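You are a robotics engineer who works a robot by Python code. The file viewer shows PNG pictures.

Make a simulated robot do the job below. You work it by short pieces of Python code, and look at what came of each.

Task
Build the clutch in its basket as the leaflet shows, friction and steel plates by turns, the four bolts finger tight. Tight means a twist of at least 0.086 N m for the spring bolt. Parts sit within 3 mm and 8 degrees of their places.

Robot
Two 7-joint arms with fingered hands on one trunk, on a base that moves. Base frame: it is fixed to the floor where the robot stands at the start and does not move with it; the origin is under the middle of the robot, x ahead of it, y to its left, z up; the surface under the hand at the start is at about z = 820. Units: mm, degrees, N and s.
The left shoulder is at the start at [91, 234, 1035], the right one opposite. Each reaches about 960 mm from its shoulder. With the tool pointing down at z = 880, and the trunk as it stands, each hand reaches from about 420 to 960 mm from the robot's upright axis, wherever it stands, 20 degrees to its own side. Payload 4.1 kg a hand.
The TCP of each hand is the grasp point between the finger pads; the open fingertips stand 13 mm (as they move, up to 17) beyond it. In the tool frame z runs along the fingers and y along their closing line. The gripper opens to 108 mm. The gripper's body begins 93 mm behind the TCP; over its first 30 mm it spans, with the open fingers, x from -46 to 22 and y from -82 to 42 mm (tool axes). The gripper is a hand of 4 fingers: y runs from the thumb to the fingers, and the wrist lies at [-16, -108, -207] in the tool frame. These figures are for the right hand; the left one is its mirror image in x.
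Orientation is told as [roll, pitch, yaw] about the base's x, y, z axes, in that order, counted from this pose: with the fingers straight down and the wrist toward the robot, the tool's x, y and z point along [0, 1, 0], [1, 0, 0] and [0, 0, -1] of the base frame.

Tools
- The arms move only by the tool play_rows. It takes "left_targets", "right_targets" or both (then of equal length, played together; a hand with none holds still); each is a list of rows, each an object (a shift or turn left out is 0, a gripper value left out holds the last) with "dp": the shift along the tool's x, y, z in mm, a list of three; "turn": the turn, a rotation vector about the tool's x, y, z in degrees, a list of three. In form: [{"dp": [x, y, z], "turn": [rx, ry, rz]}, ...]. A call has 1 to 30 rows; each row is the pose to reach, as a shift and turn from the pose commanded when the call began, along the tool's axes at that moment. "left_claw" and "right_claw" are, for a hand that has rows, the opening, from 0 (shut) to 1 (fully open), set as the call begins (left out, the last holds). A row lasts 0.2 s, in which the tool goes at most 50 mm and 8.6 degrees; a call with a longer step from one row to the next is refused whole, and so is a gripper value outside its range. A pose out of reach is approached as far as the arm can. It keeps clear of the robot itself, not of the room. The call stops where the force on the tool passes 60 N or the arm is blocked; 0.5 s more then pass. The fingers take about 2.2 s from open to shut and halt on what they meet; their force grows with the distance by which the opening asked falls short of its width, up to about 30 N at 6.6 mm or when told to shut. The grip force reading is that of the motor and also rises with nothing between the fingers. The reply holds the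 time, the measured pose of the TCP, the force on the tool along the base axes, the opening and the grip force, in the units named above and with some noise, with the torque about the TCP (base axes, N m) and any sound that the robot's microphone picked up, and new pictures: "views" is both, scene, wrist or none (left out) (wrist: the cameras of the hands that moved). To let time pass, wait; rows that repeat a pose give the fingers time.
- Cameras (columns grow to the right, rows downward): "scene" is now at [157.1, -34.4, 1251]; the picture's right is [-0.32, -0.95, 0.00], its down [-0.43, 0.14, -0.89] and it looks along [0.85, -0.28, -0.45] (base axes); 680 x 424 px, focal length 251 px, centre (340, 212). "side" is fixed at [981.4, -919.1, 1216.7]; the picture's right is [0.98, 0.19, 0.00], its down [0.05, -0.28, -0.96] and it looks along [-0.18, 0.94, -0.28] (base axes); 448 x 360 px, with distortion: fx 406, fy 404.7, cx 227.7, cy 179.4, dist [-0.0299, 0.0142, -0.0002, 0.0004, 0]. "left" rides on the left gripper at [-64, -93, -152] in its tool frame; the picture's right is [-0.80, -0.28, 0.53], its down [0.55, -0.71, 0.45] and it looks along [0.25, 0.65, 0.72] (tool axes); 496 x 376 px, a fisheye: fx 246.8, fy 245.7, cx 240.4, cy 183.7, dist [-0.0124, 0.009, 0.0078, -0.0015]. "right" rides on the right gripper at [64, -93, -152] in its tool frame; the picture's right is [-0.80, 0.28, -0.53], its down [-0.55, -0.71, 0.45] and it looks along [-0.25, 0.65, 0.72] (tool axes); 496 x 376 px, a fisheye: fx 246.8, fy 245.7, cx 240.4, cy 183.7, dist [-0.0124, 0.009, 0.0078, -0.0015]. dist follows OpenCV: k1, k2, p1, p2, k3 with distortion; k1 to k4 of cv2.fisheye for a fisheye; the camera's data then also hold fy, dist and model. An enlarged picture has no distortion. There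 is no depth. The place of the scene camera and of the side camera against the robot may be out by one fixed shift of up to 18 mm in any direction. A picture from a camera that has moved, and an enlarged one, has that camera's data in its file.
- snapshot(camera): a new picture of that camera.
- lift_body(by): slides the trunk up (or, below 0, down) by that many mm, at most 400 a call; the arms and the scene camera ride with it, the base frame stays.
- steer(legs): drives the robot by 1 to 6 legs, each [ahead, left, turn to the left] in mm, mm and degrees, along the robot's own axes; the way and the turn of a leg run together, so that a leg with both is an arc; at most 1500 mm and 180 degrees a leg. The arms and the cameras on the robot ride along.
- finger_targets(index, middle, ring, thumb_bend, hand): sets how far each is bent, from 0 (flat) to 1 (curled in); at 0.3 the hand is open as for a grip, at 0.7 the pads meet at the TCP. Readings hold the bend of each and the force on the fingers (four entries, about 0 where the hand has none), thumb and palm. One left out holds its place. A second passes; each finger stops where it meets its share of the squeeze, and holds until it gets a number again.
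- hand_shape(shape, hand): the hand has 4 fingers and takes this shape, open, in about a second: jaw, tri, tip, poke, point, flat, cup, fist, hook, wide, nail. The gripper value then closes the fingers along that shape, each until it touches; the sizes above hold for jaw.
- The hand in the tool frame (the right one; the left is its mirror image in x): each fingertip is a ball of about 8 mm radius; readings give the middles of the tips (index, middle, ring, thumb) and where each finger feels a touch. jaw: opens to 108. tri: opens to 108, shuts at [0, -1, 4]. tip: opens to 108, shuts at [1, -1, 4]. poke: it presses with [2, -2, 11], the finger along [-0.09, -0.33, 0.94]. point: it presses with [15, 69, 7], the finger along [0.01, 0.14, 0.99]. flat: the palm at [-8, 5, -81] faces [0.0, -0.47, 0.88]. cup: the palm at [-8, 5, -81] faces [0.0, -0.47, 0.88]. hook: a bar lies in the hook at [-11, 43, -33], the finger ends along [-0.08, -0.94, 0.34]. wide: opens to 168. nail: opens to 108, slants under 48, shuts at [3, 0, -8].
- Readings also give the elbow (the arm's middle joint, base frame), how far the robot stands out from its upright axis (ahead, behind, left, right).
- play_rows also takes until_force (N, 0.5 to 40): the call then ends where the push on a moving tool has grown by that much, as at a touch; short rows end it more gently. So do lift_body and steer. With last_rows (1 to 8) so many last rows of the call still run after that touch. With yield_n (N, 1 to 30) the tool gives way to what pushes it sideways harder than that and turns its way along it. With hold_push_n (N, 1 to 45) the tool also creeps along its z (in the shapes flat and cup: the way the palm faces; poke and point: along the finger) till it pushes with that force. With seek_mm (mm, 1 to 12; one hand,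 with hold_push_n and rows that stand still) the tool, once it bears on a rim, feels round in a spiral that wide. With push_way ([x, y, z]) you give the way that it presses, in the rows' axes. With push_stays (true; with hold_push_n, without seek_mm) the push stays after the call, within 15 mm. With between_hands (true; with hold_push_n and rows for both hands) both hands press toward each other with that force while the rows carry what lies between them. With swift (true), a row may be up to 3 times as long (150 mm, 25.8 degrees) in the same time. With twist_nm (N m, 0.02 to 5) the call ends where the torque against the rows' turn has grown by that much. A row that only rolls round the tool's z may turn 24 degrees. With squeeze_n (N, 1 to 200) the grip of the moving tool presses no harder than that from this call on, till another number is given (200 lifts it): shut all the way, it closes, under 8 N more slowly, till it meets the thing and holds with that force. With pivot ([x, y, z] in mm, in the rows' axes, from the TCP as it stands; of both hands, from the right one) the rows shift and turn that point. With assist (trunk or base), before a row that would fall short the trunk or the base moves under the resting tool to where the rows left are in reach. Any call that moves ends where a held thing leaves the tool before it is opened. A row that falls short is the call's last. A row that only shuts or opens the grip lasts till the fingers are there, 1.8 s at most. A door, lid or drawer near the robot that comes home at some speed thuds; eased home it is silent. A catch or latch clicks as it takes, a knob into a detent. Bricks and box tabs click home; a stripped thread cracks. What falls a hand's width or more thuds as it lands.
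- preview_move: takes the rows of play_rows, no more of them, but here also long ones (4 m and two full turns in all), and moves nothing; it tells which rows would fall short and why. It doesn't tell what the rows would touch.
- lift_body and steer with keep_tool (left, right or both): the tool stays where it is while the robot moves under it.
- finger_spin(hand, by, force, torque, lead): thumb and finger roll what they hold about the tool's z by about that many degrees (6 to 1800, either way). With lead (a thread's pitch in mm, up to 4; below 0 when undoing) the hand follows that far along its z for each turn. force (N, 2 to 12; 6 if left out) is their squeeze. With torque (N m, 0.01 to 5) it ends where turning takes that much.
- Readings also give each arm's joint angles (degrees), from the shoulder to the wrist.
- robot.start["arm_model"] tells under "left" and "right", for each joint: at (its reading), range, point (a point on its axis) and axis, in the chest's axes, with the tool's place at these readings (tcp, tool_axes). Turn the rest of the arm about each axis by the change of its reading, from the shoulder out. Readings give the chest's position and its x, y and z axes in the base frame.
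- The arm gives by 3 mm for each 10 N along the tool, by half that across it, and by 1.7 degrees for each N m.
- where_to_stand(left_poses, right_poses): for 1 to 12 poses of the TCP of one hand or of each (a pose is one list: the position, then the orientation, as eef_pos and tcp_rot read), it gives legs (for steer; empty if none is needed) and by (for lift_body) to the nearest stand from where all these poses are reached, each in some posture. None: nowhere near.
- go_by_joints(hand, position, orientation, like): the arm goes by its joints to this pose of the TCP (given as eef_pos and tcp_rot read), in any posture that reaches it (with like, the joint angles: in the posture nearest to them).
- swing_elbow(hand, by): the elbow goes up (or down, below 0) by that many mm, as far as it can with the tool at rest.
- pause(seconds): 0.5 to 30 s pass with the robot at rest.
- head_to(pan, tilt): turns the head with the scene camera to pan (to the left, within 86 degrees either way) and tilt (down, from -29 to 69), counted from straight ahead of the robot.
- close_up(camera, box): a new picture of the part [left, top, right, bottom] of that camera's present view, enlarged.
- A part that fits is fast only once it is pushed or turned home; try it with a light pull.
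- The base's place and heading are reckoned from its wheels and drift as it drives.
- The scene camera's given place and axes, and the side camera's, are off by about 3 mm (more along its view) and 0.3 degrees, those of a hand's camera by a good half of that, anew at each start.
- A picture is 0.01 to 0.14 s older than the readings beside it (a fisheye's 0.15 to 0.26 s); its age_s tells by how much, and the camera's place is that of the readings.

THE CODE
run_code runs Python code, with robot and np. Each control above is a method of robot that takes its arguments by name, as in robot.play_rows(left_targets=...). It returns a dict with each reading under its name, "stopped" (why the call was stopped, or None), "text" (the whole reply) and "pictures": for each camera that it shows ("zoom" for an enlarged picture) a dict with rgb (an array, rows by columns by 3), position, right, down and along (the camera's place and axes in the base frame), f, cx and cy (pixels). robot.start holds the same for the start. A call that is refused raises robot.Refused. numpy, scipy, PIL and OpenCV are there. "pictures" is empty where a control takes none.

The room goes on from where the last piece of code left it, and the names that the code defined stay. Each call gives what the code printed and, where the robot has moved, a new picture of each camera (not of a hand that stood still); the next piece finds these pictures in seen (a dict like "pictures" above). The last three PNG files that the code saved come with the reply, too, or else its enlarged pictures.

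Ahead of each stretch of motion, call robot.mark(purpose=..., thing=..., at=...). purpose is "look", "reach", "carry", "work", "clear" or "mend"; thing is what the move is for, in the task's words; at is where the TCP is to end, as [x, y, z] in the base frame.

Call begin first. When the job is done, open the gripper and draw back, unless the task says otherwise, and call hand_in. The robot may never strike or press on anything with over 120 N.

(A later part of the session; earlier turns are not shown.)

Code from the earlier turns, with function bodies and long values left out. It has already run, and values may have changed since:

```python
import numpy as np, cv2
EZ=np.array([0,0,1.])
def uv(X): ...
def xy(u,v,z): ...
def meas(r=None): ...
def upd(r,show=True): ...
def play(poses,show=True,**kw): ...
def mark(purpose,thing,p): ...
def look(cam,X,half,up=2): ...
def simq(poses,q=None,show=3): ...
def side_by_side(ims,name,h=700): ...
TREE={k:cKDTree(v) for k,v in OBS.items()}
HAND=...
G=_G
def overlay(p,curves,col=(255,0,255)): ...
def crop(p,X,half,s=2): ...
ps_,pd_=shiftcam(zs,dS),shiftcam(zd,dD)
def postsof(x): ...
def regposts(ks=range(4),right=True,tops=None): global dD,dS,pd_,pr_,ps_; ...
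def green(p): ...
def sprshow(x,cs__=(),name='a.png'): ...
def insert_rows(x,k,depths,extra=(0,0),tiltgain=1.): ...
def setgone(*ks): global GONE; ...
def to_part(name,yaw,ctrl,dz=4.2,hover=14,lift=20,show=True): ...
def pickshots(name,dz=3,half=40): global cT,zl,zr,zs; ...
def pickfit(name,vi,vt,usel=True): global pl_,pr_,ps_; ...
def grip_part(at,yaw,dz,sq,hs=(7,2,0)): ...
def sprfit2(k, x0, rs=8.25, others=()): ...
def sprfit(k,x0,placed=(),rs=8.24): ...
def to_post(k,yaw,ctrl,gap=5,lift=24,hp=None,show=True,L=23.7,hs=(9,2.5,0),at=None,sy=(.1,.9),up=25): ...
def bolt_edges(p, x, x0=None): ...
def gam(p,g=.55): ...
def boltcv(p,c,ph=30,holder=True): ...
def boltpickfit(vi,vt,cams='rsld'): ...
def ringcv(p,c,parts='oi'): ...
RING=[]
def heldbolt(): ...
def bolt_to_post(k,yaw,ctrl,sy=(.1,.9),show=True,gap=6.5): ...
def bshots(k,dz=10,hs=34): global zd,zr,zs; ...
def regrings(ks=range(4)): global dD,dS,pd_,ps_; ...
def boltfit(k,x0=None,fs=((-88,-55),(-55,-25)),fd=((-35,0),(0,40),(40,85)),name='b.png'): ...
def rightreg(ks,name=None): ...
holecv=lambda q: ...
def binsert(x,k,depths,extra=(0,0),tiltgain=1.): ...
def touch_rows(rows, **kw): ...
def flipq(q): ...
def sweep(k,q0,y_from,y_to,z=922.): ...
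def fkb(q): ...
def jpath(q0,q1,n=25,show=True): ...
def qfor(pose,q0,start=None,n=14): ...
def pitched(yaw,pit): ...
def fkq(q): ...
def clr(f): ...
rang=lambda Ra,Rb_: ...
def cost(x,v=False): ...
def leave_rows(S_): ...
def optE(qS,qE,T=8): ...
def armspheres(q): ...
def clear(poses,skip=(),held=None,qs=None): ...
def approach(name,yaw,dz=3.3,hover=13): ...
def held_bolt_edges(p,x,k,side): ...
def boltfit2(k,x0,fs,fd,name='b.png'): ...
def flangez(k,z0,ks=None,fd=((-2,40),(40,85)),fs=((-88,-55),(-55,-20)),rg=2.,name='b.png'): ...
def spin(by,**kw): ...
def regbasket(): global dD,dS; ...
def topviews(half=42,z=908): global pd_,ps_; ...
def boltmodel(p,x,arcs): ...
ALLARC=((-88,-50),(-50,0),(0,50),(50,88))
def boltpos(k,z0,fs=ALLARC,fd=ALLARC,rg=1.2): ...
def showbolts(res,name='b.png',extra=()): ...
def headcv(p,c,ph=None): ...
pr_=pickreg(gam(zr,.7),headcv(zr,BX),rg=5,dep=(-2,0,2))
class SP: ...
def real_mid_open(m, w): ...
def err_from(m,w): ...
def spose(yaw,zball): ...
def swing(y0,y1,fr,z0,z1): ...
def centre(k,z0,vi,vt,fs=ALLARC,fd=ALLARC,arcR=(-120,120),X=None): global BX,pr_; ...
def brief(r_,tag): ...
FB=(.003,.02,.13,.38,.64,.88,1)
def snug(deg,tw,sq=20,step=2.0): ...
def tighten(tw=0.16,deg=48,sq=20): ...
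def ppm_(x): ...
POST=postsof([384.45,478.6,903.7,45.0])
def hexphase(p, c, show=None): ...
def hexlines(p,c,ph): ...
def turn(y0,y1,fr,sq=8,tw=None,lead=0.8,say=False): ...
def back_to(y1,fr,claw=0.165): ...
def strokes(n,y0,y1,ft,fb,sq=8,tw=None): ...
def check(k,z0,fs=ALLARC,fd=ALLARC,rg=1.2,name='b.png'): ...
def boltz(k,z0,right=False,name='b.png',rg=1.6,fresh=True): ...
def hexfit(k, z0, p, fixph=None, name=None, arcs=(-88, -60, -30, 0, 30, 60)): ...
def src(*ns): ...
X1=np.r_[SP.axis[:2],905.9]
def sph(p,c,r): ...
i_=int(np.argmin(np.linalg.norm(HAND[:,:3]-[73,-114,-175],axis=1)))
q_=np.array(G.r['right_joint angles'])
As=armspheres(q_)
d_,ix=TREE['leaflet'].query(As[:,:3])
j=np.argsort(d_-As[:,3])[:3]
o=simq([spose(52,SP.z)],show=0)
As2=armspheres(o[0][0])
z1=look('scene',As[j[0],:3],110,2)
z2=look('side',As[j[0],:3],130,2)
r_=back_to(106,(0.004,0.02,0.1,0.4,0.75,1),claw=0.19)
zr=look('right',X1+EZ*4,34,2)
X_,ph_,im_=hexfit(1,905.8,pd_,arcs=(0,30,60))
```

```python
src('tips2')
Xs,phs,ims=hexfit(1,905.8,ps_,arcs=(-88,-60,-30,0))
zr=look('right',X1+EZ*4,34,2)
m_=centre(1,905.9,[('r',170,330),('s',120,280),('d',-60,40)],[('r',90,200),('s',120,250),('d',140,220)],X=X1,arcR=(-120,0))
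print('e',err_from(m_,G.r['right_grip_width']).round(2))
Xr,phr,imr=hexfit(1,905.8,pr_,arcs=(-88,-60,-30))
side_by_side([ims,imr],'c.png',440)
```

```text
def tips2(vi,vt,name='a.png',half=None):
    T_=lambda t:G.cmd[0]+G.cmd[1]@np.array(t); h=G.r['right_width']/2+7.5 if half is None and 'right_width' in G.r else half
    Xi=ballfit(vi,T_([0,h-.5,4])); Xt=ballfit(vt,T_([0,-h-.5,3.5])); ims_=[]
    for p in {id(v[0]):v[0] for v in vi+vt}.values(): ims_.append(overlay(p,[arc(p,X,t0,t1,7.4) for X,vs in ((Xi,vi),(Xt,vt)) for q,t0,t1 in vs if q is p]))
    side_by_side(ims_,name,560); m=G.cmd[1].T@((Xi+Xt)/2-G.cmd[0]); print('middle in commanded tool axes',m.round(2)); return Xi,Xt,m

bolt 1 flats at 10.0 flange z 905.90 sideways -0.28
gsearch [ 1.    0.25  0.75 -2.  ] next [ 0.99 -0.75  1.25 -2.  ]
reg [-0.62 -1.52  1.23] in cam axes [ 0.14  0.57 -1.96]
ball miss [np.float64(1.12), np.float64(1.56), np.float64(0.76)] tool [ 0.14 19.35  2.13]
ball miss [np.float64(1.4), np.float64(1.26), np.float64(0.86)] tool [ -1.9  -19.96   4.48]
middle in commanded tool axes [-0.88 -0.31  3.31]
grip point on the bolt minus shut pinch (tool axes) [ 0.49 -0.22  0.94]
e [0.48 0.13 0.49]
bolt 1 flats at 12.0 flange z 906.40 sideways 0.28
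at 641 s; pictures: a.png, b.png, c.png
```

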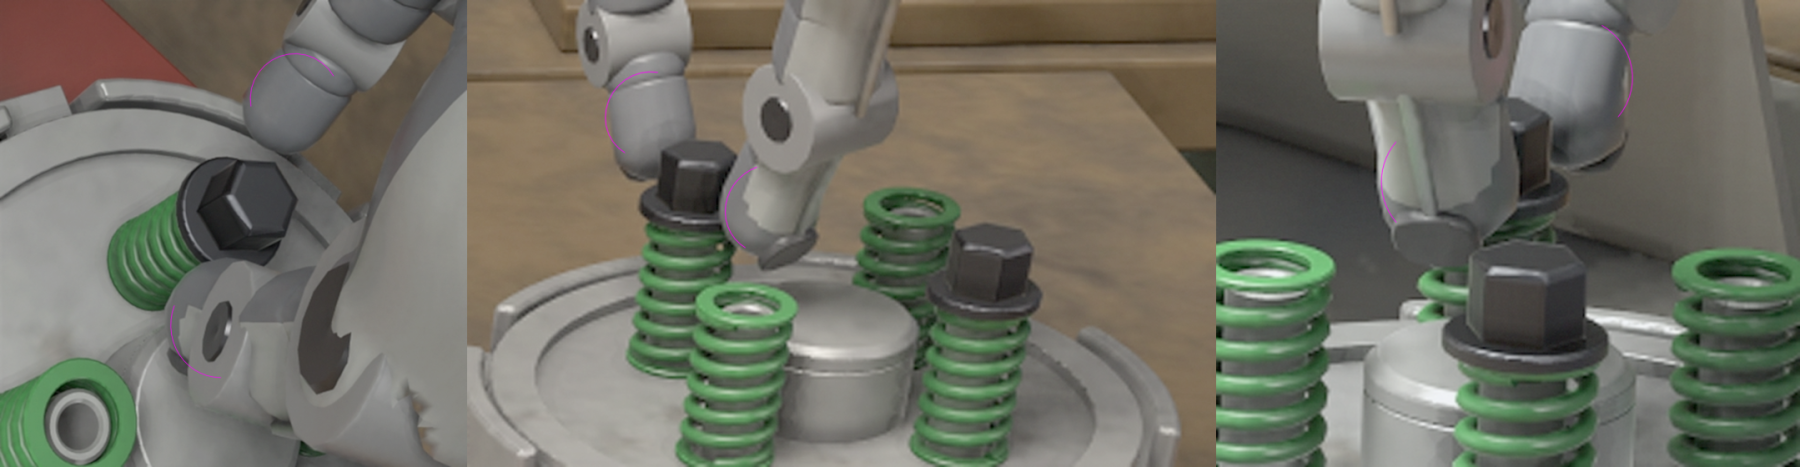

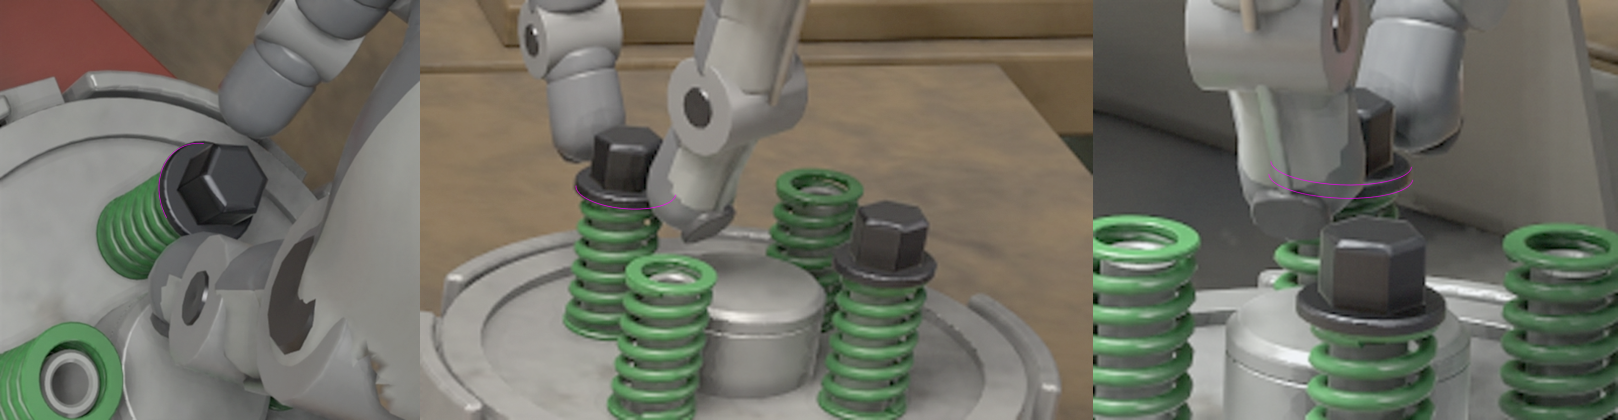

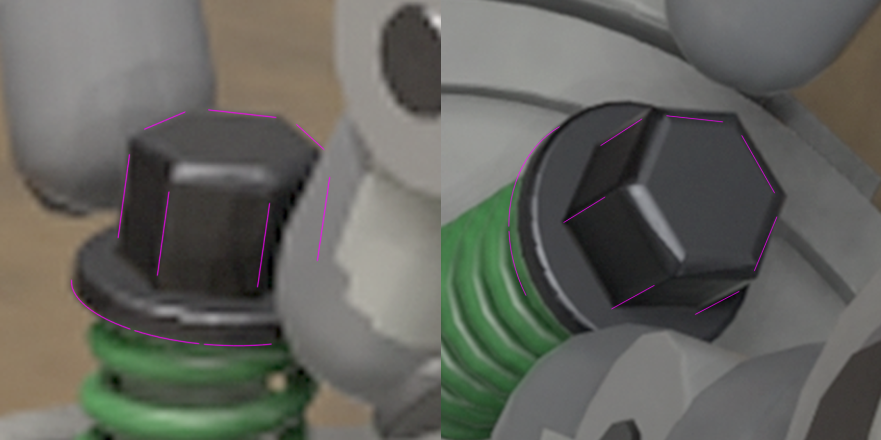

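```python
SP.e={60:(-.45,-.5,-.65),93:(0.1,0.1,-0.6),110:(.1,0.1,-0.6)}
r_=tighten(tw=0.125,deg=47.5,sq=23)
print(r_['right_moment'],r_.get('right_touch'),r_['right_finger forces'],meas()[0]-G.cmd[0])
regbasket(); topviews(34,910); zr=look('right',X1+EZ*4,34,2)
side_by_side([zr['rgb'],ps_['rgb'],pd_['rgb']],'c.png',520)
```

```text
tighten t 644.6 yaw 59 F [4.5, -12.2, 1.2] Mz 0.11 w 0.9 ff 0.1/0.0 elb z 1177 q6 -58  
turned 47.4
[-0.06, -0.01, 0.11] None [0.1, 0.0, 0.0, 0.0, 0.0, 0.0] [ 3.22 -4.02  0.9 ]
dS [ 0.75  0.1  -0.77] dD [ 0.07 -0.01 -0.02]
at 645 s; pictures: scene, right, side, c.png
```

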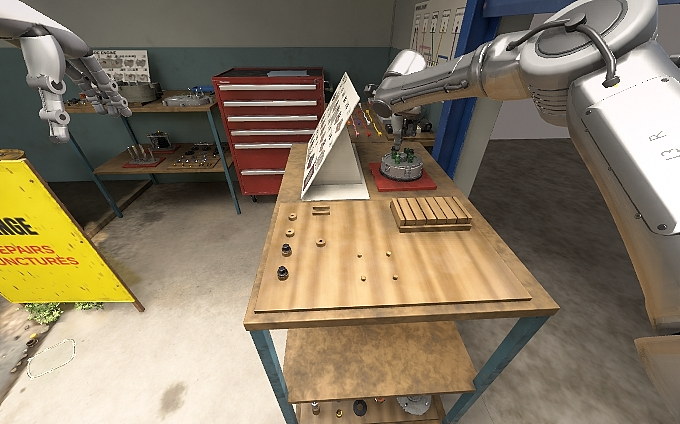

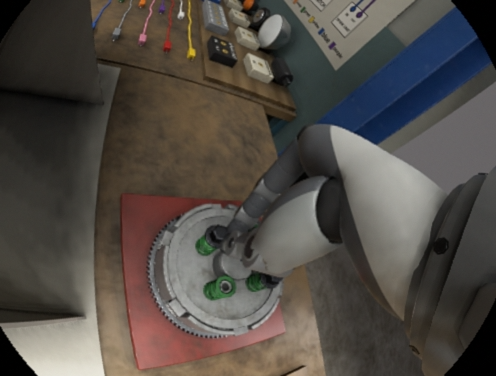

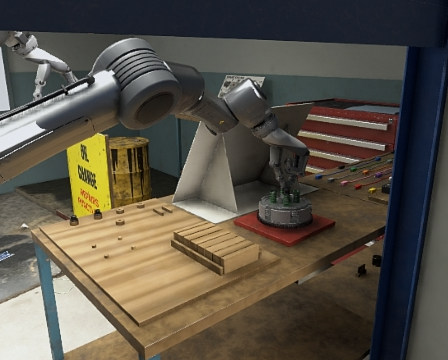

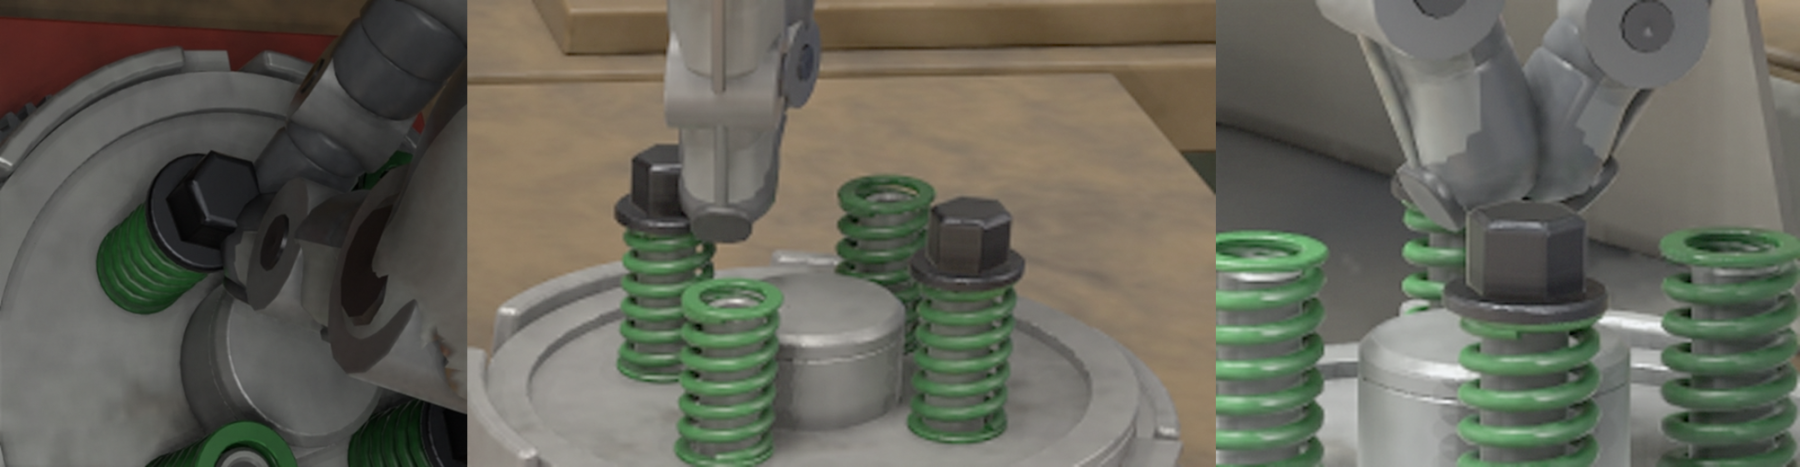

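```python
G.cmd=spose(58.6,SP.z); SP.y=58.6
mark('mend','spring bolt',G.cmd[0])
r_=play([G.cmd]*3,show=False,right_claw=0.19); brief(r_,'open'); G.cmd=spose(58.6,SP.z)
print(meas()[0]-G.cmd[0])
regbasket(); topviews(34,910); zr=look('right',X1+EZ*4,34,2)
side_by_side([zr['rgb'],ps_['rgb'],pd_['rgb']],'c.png',520)
```

```text
!! off 7.0
open t 647.2 yaw 59 F [-0.4, 0.2, 0.4] Mz -0.02 w 20.2 ff 0.1/0.0 elb z 1179 q6 -58  
[ 4.82 -5.02  0.  ]
dS [ 0.9   0.3  -0.66] dD [0.03 0.03 0.1 ]
at 647 s; pictures: scene, right, side, c.png
```

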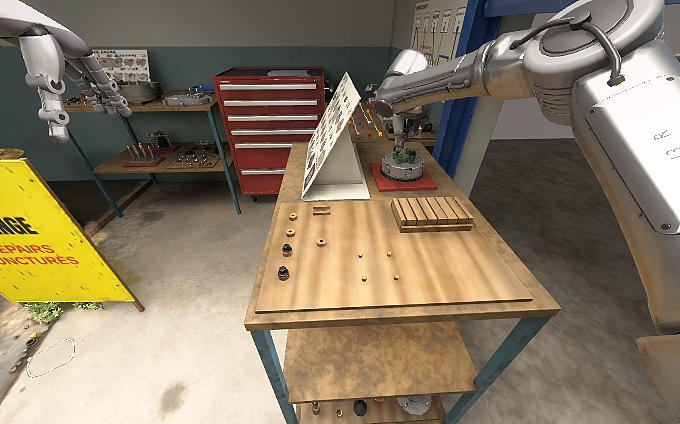

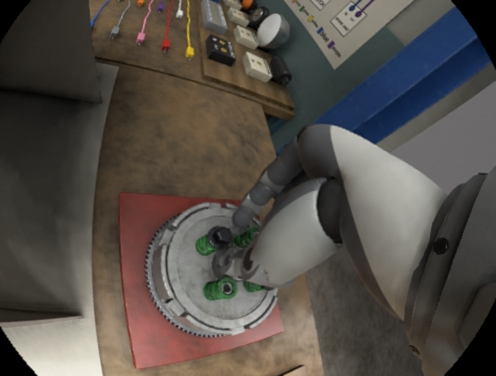

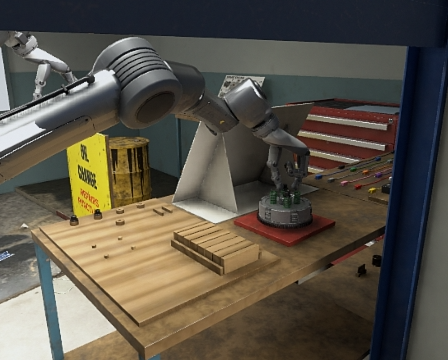

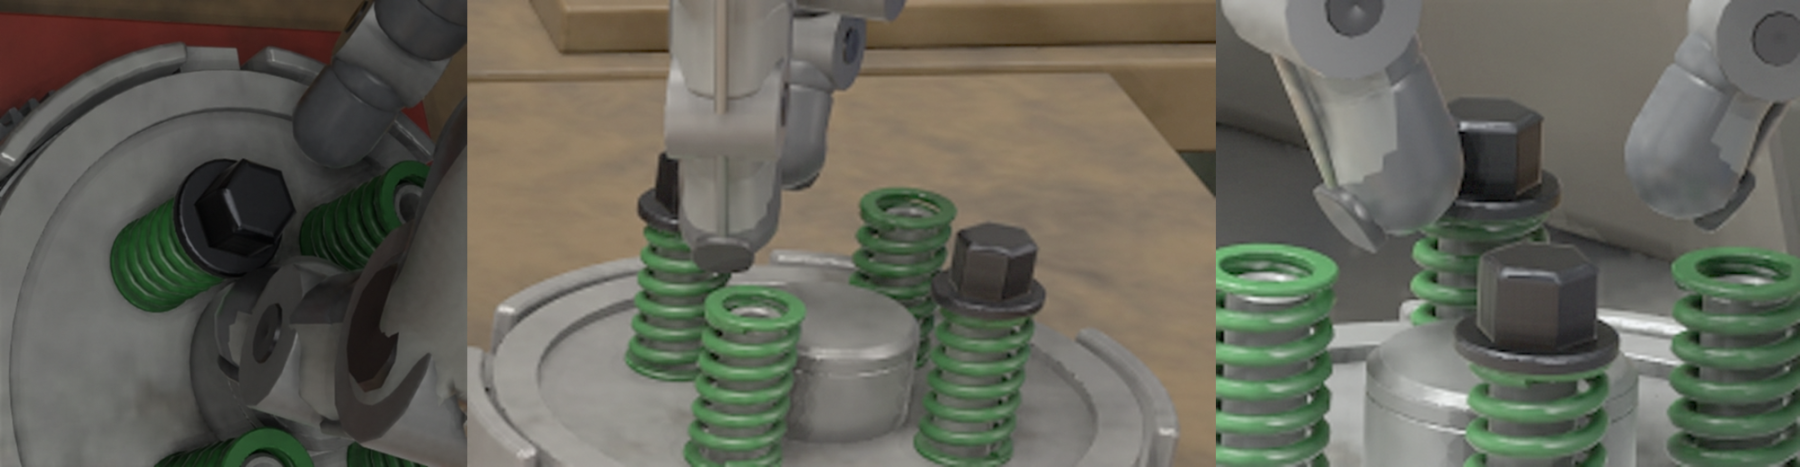

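```python
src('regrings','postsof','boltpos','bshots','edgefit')
print(POST, RING)
for k in (1,3):
    for p in (pd_,ps_): 
        X_,ph_,im_=hexfit(k,905.8,p)
```

```text
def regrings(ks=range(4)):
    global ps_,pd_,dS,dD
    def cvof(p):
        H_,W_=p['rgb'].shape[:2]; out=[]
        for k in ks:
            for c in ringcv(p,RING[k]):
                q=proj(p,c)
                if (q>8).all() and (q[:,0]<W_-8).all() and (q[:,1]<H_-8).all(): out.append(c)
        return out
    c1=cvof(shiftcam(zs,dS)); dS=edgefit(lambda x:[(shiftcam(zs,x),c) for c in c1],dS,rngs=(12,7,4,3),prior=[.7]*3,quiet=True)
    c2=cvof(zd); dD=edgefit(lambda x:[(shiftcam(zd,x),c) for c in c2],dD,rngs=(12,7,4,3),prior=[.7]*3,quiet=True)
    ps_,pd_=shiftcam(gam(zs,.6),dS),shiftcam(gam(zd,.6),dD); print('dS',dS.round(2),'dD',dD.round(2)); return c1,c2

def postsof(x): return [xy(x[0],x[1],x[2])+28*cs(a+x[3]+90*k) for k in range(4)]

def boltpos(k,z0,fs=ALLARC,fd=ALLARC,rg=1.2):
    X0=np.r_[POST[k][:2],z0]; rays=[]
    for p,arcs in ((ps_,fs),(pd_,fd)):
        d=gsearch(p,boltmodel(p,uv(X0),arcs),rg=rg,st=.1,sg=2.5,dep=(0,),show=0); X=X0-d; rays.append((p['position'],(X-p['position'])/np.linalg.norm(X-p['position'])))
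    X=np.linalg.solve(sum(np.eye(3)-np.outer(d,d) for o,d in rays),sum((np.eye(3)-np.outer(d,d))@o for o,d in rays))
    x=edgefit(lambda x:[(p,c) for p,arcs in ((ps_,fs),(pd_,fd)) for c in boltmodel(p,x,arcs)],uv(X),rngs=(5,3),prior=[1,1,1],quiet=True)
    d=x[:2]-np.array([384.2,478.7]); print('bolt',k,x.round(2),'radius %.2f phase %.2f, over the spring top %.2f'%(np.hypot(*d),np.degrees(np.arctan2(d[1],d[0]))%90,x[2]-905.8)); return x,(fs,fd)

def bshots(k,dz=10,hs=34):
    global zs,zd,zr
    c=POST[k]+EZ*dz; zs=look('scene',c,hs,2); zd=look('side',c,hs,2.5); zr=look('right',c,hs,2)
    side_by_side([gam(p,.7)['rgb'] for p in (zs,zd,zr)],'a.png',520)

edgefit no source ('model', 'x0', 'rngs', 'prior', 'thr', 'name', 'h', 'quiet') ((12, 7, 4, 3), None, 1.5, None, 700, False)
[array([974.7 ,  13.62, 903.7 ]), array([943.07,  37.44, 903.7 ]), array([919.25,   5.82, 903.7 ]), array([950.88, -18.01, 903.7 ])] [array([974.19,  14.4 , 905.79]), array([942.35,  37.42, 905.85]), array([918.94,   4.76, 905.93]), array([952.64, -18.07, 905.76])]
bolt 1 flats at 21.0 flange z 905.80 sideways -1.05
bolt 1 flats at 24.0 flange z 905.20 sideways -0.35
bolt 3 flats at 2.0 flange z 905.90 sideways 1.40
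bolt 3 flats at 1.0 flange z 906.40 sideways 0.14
at 647 s; pictures: none, as the robot has not moved
```

```python
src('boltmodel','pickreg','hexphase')
x3,_=boltpos(3,905.8,rg=2.2)
print(ALLARC)
Xd,phd,imd=hexfit(1,905.8,pd_,arcs=(-30,0,30,60))
X3d,ph3,im3=hexfit(3,905.8,pd_)
side_by_side([imd,im3,overlay(crop(ps_,xy(*x3),16,2),boltmodel(ps_,x3,ALLARC)),overlay(crop(pd_,xy(*x3),16,2),boltmodel(pd_,x3,ALLARC))],'c.png',440)
```

```text
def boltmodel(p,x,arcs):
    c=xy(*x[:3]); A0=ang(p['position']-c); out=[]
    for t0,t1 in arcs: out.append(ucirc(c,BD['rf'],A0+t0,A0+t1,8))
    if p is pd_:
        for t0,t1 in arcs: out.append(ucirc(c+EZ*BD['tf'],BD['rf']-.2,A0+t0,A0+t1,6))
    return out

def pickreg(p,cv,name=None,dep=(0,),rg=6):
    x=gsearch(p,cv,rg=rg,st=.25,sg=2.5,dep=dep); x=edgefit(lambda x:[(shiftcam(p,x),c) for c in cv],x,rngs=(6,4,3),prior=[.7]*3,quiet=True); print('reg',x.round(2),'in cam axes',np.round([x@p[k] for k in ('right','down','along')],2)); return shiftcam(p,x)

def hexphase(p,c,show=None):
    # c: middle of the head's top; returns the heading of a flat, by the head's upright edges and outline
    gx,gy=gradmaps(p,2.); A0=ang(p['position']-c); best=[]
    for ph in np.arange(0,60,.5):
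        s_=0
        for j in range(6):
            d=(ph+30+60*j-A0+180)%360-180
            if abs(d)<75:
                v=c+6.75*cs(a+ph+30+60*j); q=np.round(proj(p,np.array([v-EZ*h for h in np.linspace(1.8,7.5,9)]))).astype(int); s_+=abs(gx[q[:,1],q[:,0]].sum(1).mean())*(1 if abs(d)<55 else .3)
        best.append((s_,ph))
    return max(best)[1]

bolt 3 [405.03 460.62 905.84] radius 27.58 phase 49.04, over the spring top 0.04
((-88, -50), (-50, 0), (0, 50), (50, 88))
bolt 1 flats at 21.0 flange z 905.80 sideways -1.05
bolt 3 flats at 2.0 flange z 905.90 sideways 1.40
at 647 s; pictures: c.png
```

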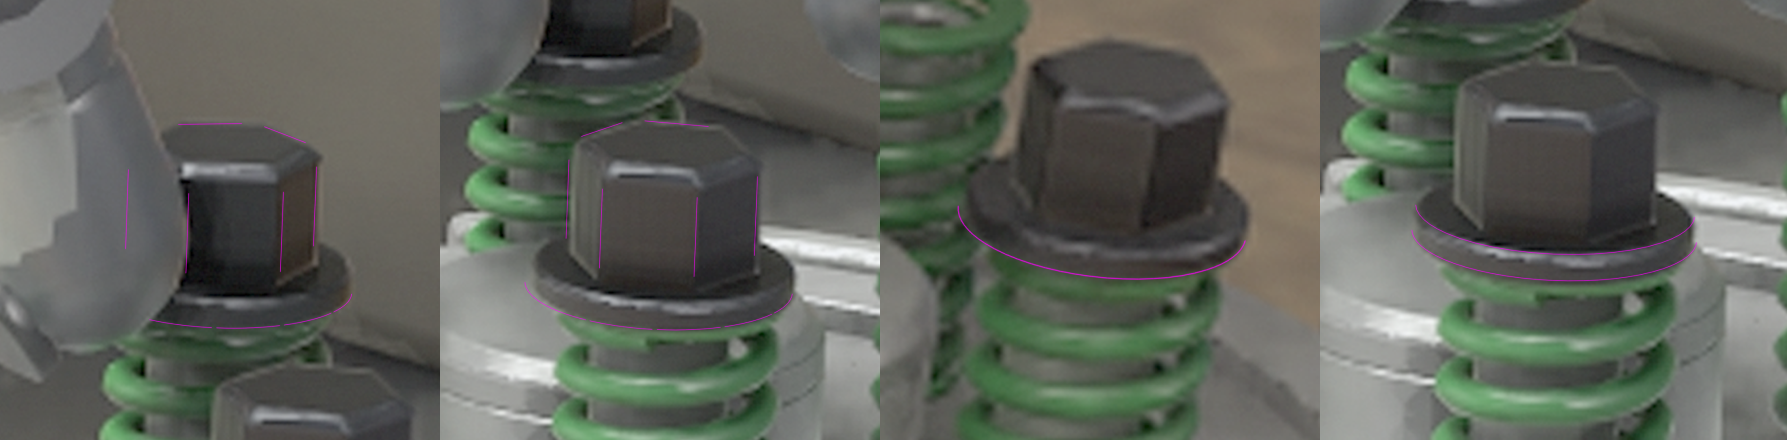

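```python
X1=xy(363.48,498.16,905.9); SP.axis=X1.copy(); POST=postsof([384.26,479.39,903.7,47.9])
SP.e={60:(-.45,-.5,-.65),93:(0.2,0.1,-0.6),110:(.3,0.1,-0.6)}
mark('mend','spring bolt',spose(91,SP.z)[0])
r_=back_to(91,(0.02,0.15,0.45,0.78,0.96,1),claw=0.19); brief(r_,'back'); print(meas()[0]-spose(91,SP.z)[0], G.cmd[0]-spose(91,SP.z)[0])
regbasket(); topviews(34,910); zr=look('right',X1+EZ*4,34,2)
side_by_side([zr['rgb'],ps_['rgb'],pd_['rgb']],'c.png',520)
```

```text
back t 649.5 yaw 91 F [-1.0, -0.3, -0.2] Mz -0.01 w 20.2 ff 0.0/0.0 elb z 1166 q6 -45  
[ 0.16  0.28 -0.45] [0. 0. 0.]
dS [ 0.89  0.19 -0.72] dD [0.03 0.03 0.09]
at 650 s; pictures: scene, right, side, c.png
```

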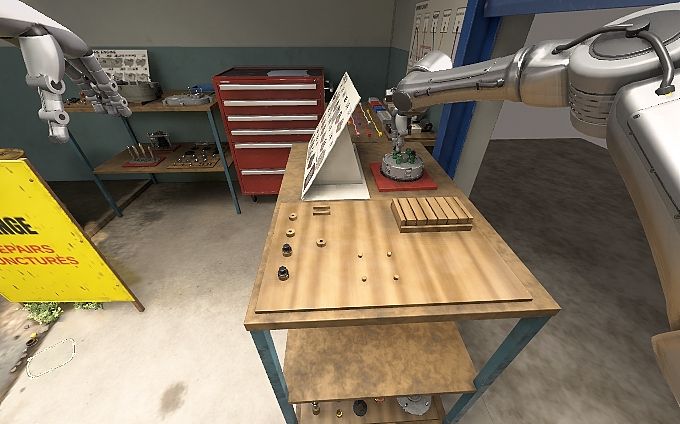

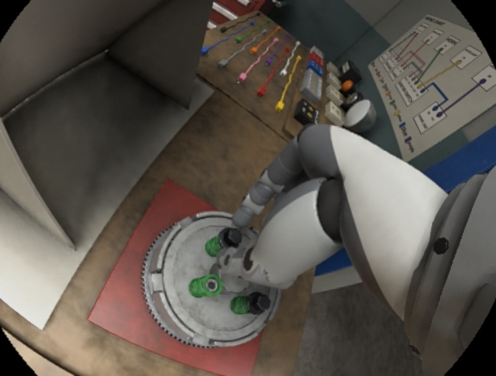

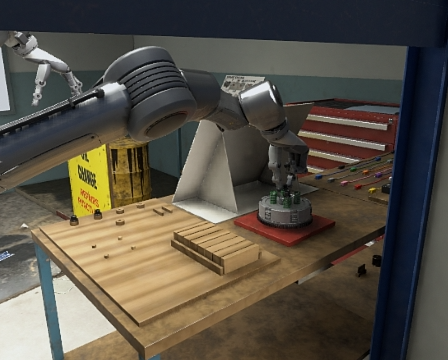

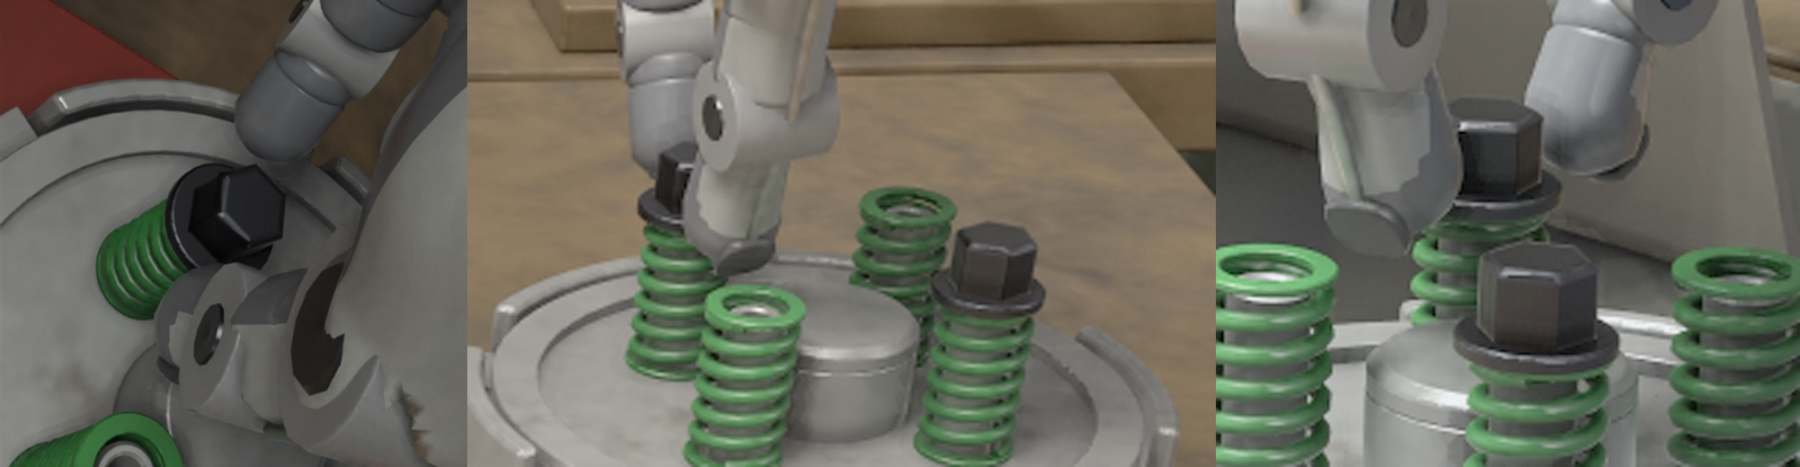

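```python
m_=centre(1,905.9,[('r',70,200),('s',120,190),('d',70,170)],[('r',180,260),('s',120,190),('d',-20,50)],X=X1,arcR=(-120,0))
print('e',err_from(m_,G.r['right_grip_width']).round(2))
Xr,phr,imr=hexfit(1,905.8,pr_,arcs=(-88,-60,-30))
side_by_side([imr],'c.png',440)
```

```text
gsearch [ 1.    0.75 -0.5  -2.  ] next [0.98 1.75 0.   0.  ]
reg [-0.52 -0.9   1.95] in cam axes [ 0.81 -0.09 -2.05]
ball miss [np.float64(0.09), np.float64(0.17), np.float64(0.13)] tool [-0.68 18.72  6.13]
ball miss [np.float64(1.82), np.float64(2.0), np.float64(0.96)] tool [ -1.64 -19.19   3.19]
middle in commanded tool axes [-1.16 -0.24  4.66]
grip point on the bolt minus shut pinch (tool axes) [ 0.7  -0.22 -0.41]
e [ 0.85 -0.17 -0.86]
bolt 1 flats at 12.0 flange z 905.90 sideways 0.00
at 650 s; pictures: a.png, b.png, c.png
```

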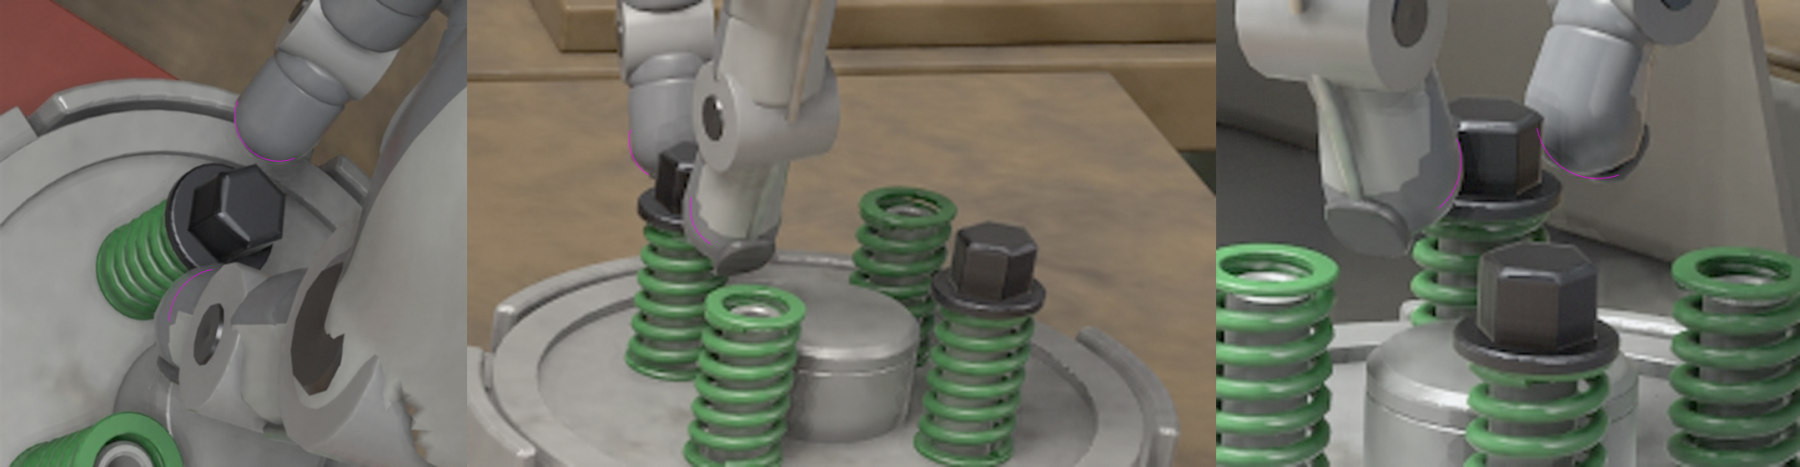

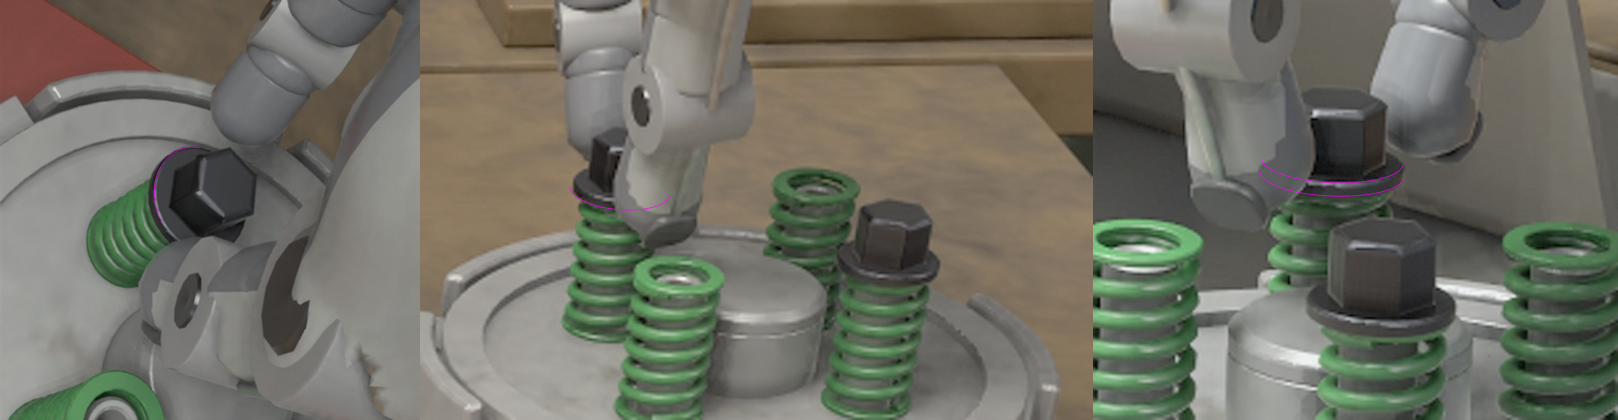

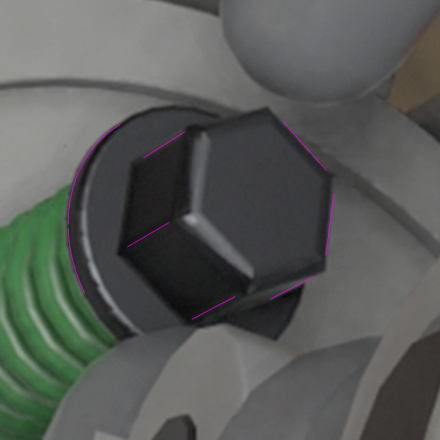

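```python
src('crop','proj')
pc=crop(pr_,Xr+EZ*5,16,2); H_=pc['rgb'].shape[0]; print(pc['rgb'].shape)
def onz(p,q,z):
    d=p['along']+p['right']*(q[0]-p['cx'])/p['f']+p['down']*(q[1]-p['cy'])/p['f']; return p['position']+d*(z-p['position'][2])/d[2]
vs=np.array([uv(onz(pc,np.array(q)*H_/440,916.3)) for q in [(190,128),(268,107),(333,175),(326,268),(248,290),(185,218)]]); c_=vs.mean(0); d_=vs-c_
print(c_.round(2),np.hypot(d_[:,0],d_[:,1]).round(2),((np.degrees(np.arctan2(d_[:,1],d_[:,0]))-30)%60).round(1))
```

```text
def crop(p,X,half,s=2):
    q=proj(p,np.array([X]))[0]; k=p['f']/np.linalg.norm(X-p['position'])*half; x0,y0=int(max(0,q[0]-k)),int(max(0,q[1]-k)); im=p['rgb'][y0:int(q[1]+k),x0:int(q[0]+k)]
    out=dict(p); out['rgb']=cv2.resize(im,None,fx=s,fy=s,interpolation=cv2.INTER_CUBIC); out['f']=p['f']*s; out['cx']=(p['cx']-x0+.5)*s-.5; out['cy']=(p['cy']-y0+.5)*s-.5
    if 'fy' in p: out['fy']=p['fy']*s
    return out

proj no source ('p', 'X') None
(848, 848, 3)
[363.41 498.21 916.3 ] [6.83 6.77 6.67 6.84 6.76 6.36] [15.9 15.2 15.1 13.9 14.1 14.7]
at 650 s; pictures: none, as the robot has not moved
```

```python
SP.e={60:(-.35,-.5,-.65),91:(0.35,0.0,-0.65),110:(.3,0.1,-0.6)}
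mark('work','spring bolt',spose(57,SP.z)[0])
r_=tighten(tw=0.12,deg=35,sq=24)
print(r_['right_moment'],r_.get('right_touch'),r_['right_finger forces'],meas()[0]-G.cmd[0])
regbasket(); topviews(34,910); zr=look('right',X1+EZ*4,34,2)
side_by_side([zr['rgb'],ps_['rgb'],pd_['rgb']],'c.png',520)
```

```text
tighten t 653.4 yaw 57 F [2.7, 0.2, -0.7] Mz 0.10 w 7.8 ff 24.6/20.6 elb z 1177 q6 -59  
turned 34.2
[0.07, -0.08, 0.1] [[1.7, 4.8, 4.2], None, None, [1.2, -6.5, 2.6]] [24.6, 0.0, 0.1, 0.1, 20.6, 0.1] [-0.25  0.82 -0.2 ]
dS [ 0.9   0.25 -0.66] dD [0.06 0.03 0.09]
at 653 s; pictures: scene, right, side, c.png
```

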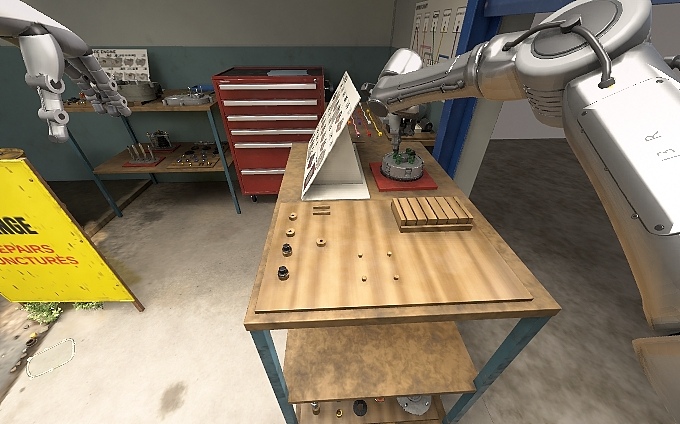

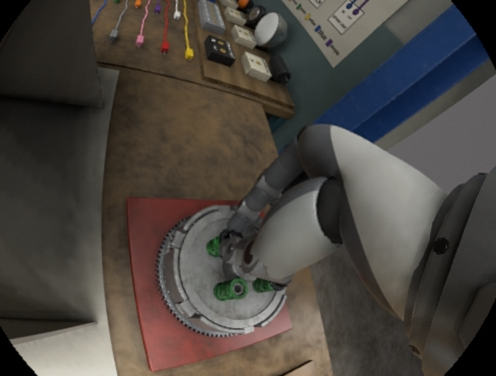

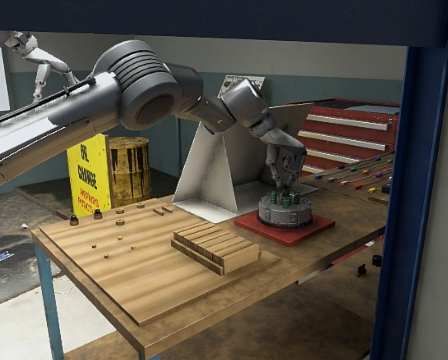

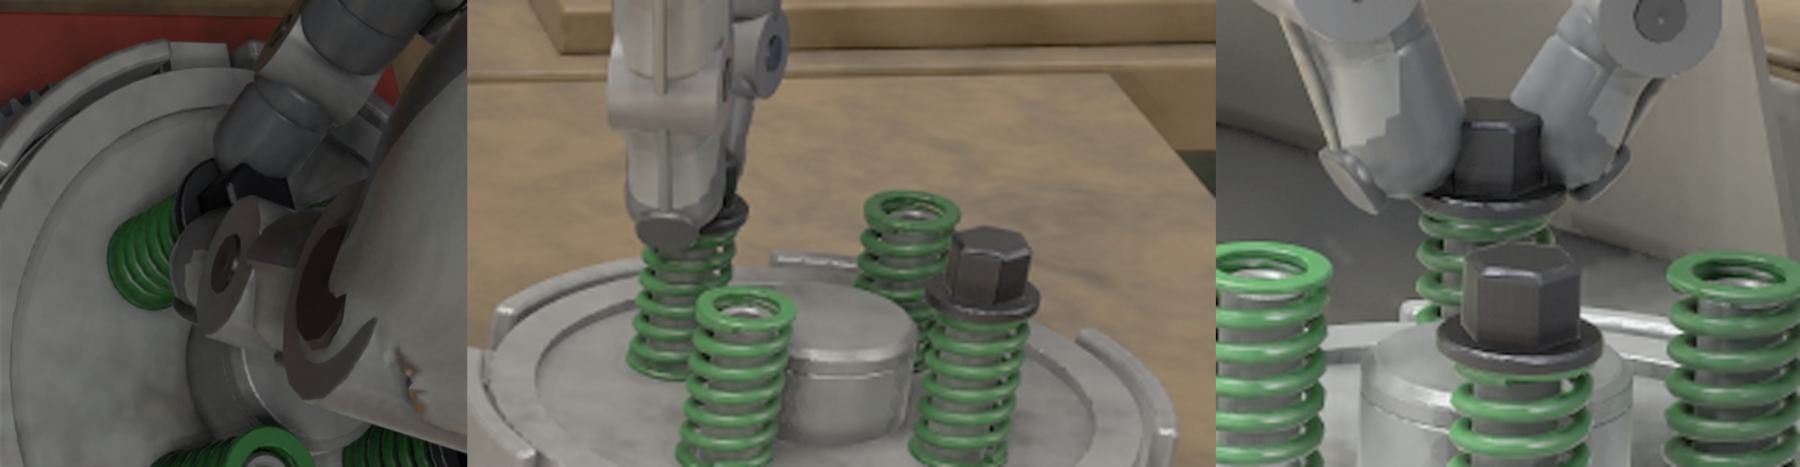

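```python
Ms=[]
r_=play([G.cmd]*2,show=False,right_claw=0,squeeze_n=30); brief(r_,'firm'); Ms.append(r_['right_moment'])
for i in range(3):
    r_=robot.pause(seconds=0.5); upd(r_,False); Ms.append(r_['right_moment']); print(r_['right_mean force'],r_['right_moment'],r_['right_grip_width'],r_['right_finger forces'],r_.get('right_touch'))
print(np.mean(Ms,0))
p_,R_=meas(); camp=p_+R_@np.array([64,-93,-152.])
regbasket(); topviews(34,910); zr=look('right',X1+EZ*4,34,2)
side_by_side([look('scene',camp,110,2)['rgb'],zr['rgb'],pd_['rgb']],'c.png',520)
```

```text
firm t 654.3 yaw 57 F [0.3, -1.4, 0.1] Mz 0.06 w 6.6 ff 33.8/25.8 elb z 1177 q6 -59  
[0.5, -1.2, 0.23] [0.04, -0.04, 0.08] 6.6 [33.9, 0.0, 0.0, 0.0, 26.0, 0.0] [[0.4, 7.0, 5.2], None, None, [0.4, -5.1, 1.9]]
[1.4, -1.21, -0.02] [0.03, -0.08, 0.03] 6.6 [33.8, 0.2, 0.0, 0.0, 26.0, 0.0] [[1.5, 7.5, 6.2], None, None, [0.6, -6.1, 2.1]]
[0.84, -0.95, -0.21] [0.06, -0.07, 0.05] 6.5 [33.9, 0.0, 0.0, 0.0, 26.2, 0.1] [[1.3, 6.3, 4.7], None, None, [1.1, -5.7, 2.3]]
[ 0.04 -0.06  0.06]
dS [ 0.86  0.19 -0.56] dD [0.06 0.04 0.12]
at 656 s; pictures: scene, side, c.png
```

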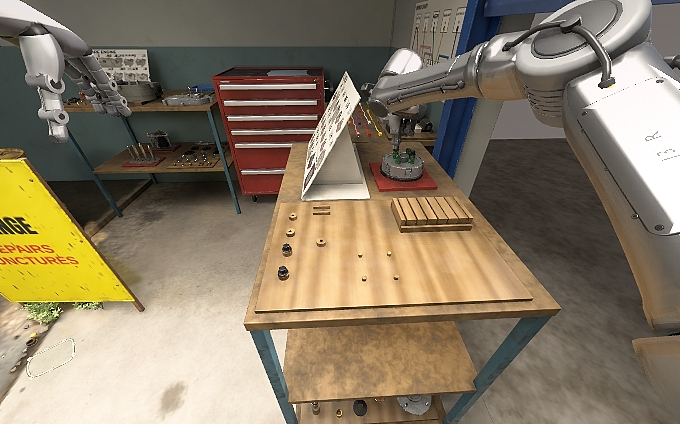

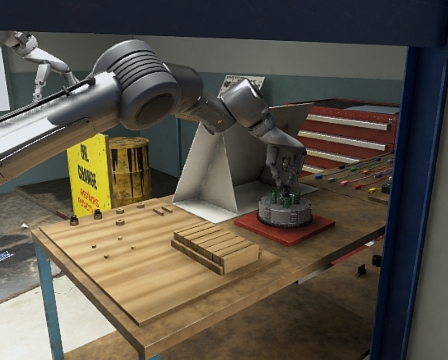

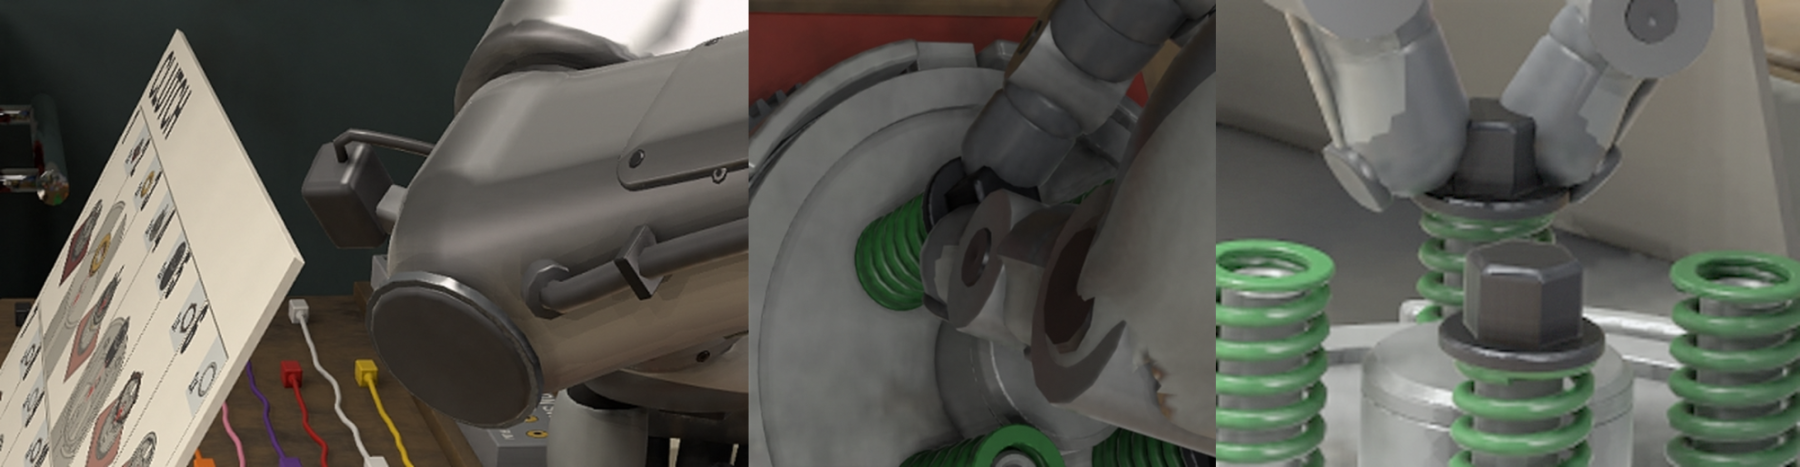

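```python
X_,ph_,im_=hexfit(1,905.8,pd_,arcs=(-60,-30,0,30,60)); x3,_=boltpos(3,905.8,rg=2.2)
X1n=X_.copy(); print(uv(X1n))
SP.axis=np.r_[X1n[:2],905.9]
SP.e={60:(-.35,-.5,-.65),91:(0.35,0.0,-0.65),110:(.3,0.1,-0.6),124:(-.3,0.1,-.7)}
ps=swing(SP.y,136,FB,SP.z,SP.z); o=simq(ps,show=2); print({k:(float(v[0]),v[1]) for k,v in clear(ps,qs=[x[0] for x in o],skip=('post1',)).items()})
print(list(TREE.keys()))
```

```text
bolt 1 flats at 5.0 flange z 905.70 sideways 0.84
bolt 3 [403.73 459.6  905.98] radius 27.32 phase 45.63, over the spring top 0.18
[364.12 498.71 905.7 ]
q [ 111   41 -122   62   95  -60   81] elb [ 428.   77. 1171.] wr [ 320.  400. 1125.] e 0.0 sw -137
q [ 111   44 -121   65   94  -54   72] elb [ 448.   72. 1173.] wr [ 338.  394. 1125.] e 0.0 sw -135
q [ 103   51 -104   61  108  -46   17] elb [ 495.   69. 1144.] wr [ 412.  402. 1125.] e 0.0 sw -122
q [ 96  42 -83  33 122 -65 -34] elb [ 452.   94. 1099.] wr [ 453.  437. 1125.] e 0.0 sw -121
{('hand', 'leaflet'): (7.5, 0), ('hand', 'basket'): (2.7, 2), ('hand', 'post0'): (17.2, 6), ('hand', 'post2'): (16.2, 3), ('hand', 'post3'): (24.5, 5), ('hand', 'boss'): (11.4, 5), ('arm', 'leaflet'): (0.2, 0)}
['leaflet', 'door', 'table', 'rack', 'basket', 'parts', 'F1', 'F2', 'F3', 'F4', 'S1', 'S2', 'S3', 'sprL', 'sprM', 'sprN', 'sprF', 'b1', 'b2', 'b3', 'b4', 'post0', 'post1', 'post2', 'post3', 'boss']
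at 656 s; pictures: none, as the robot has not moved
```

```python
zr=look('right',X1+EZ*6,20,2)
side_by_side([im_,crop(pd_,X_+EZ*5,16,2)['rgb'],gam(zr,.5)['rgb']],'c.png',600)
```

```text
at 656 s; pictures: c.png
```

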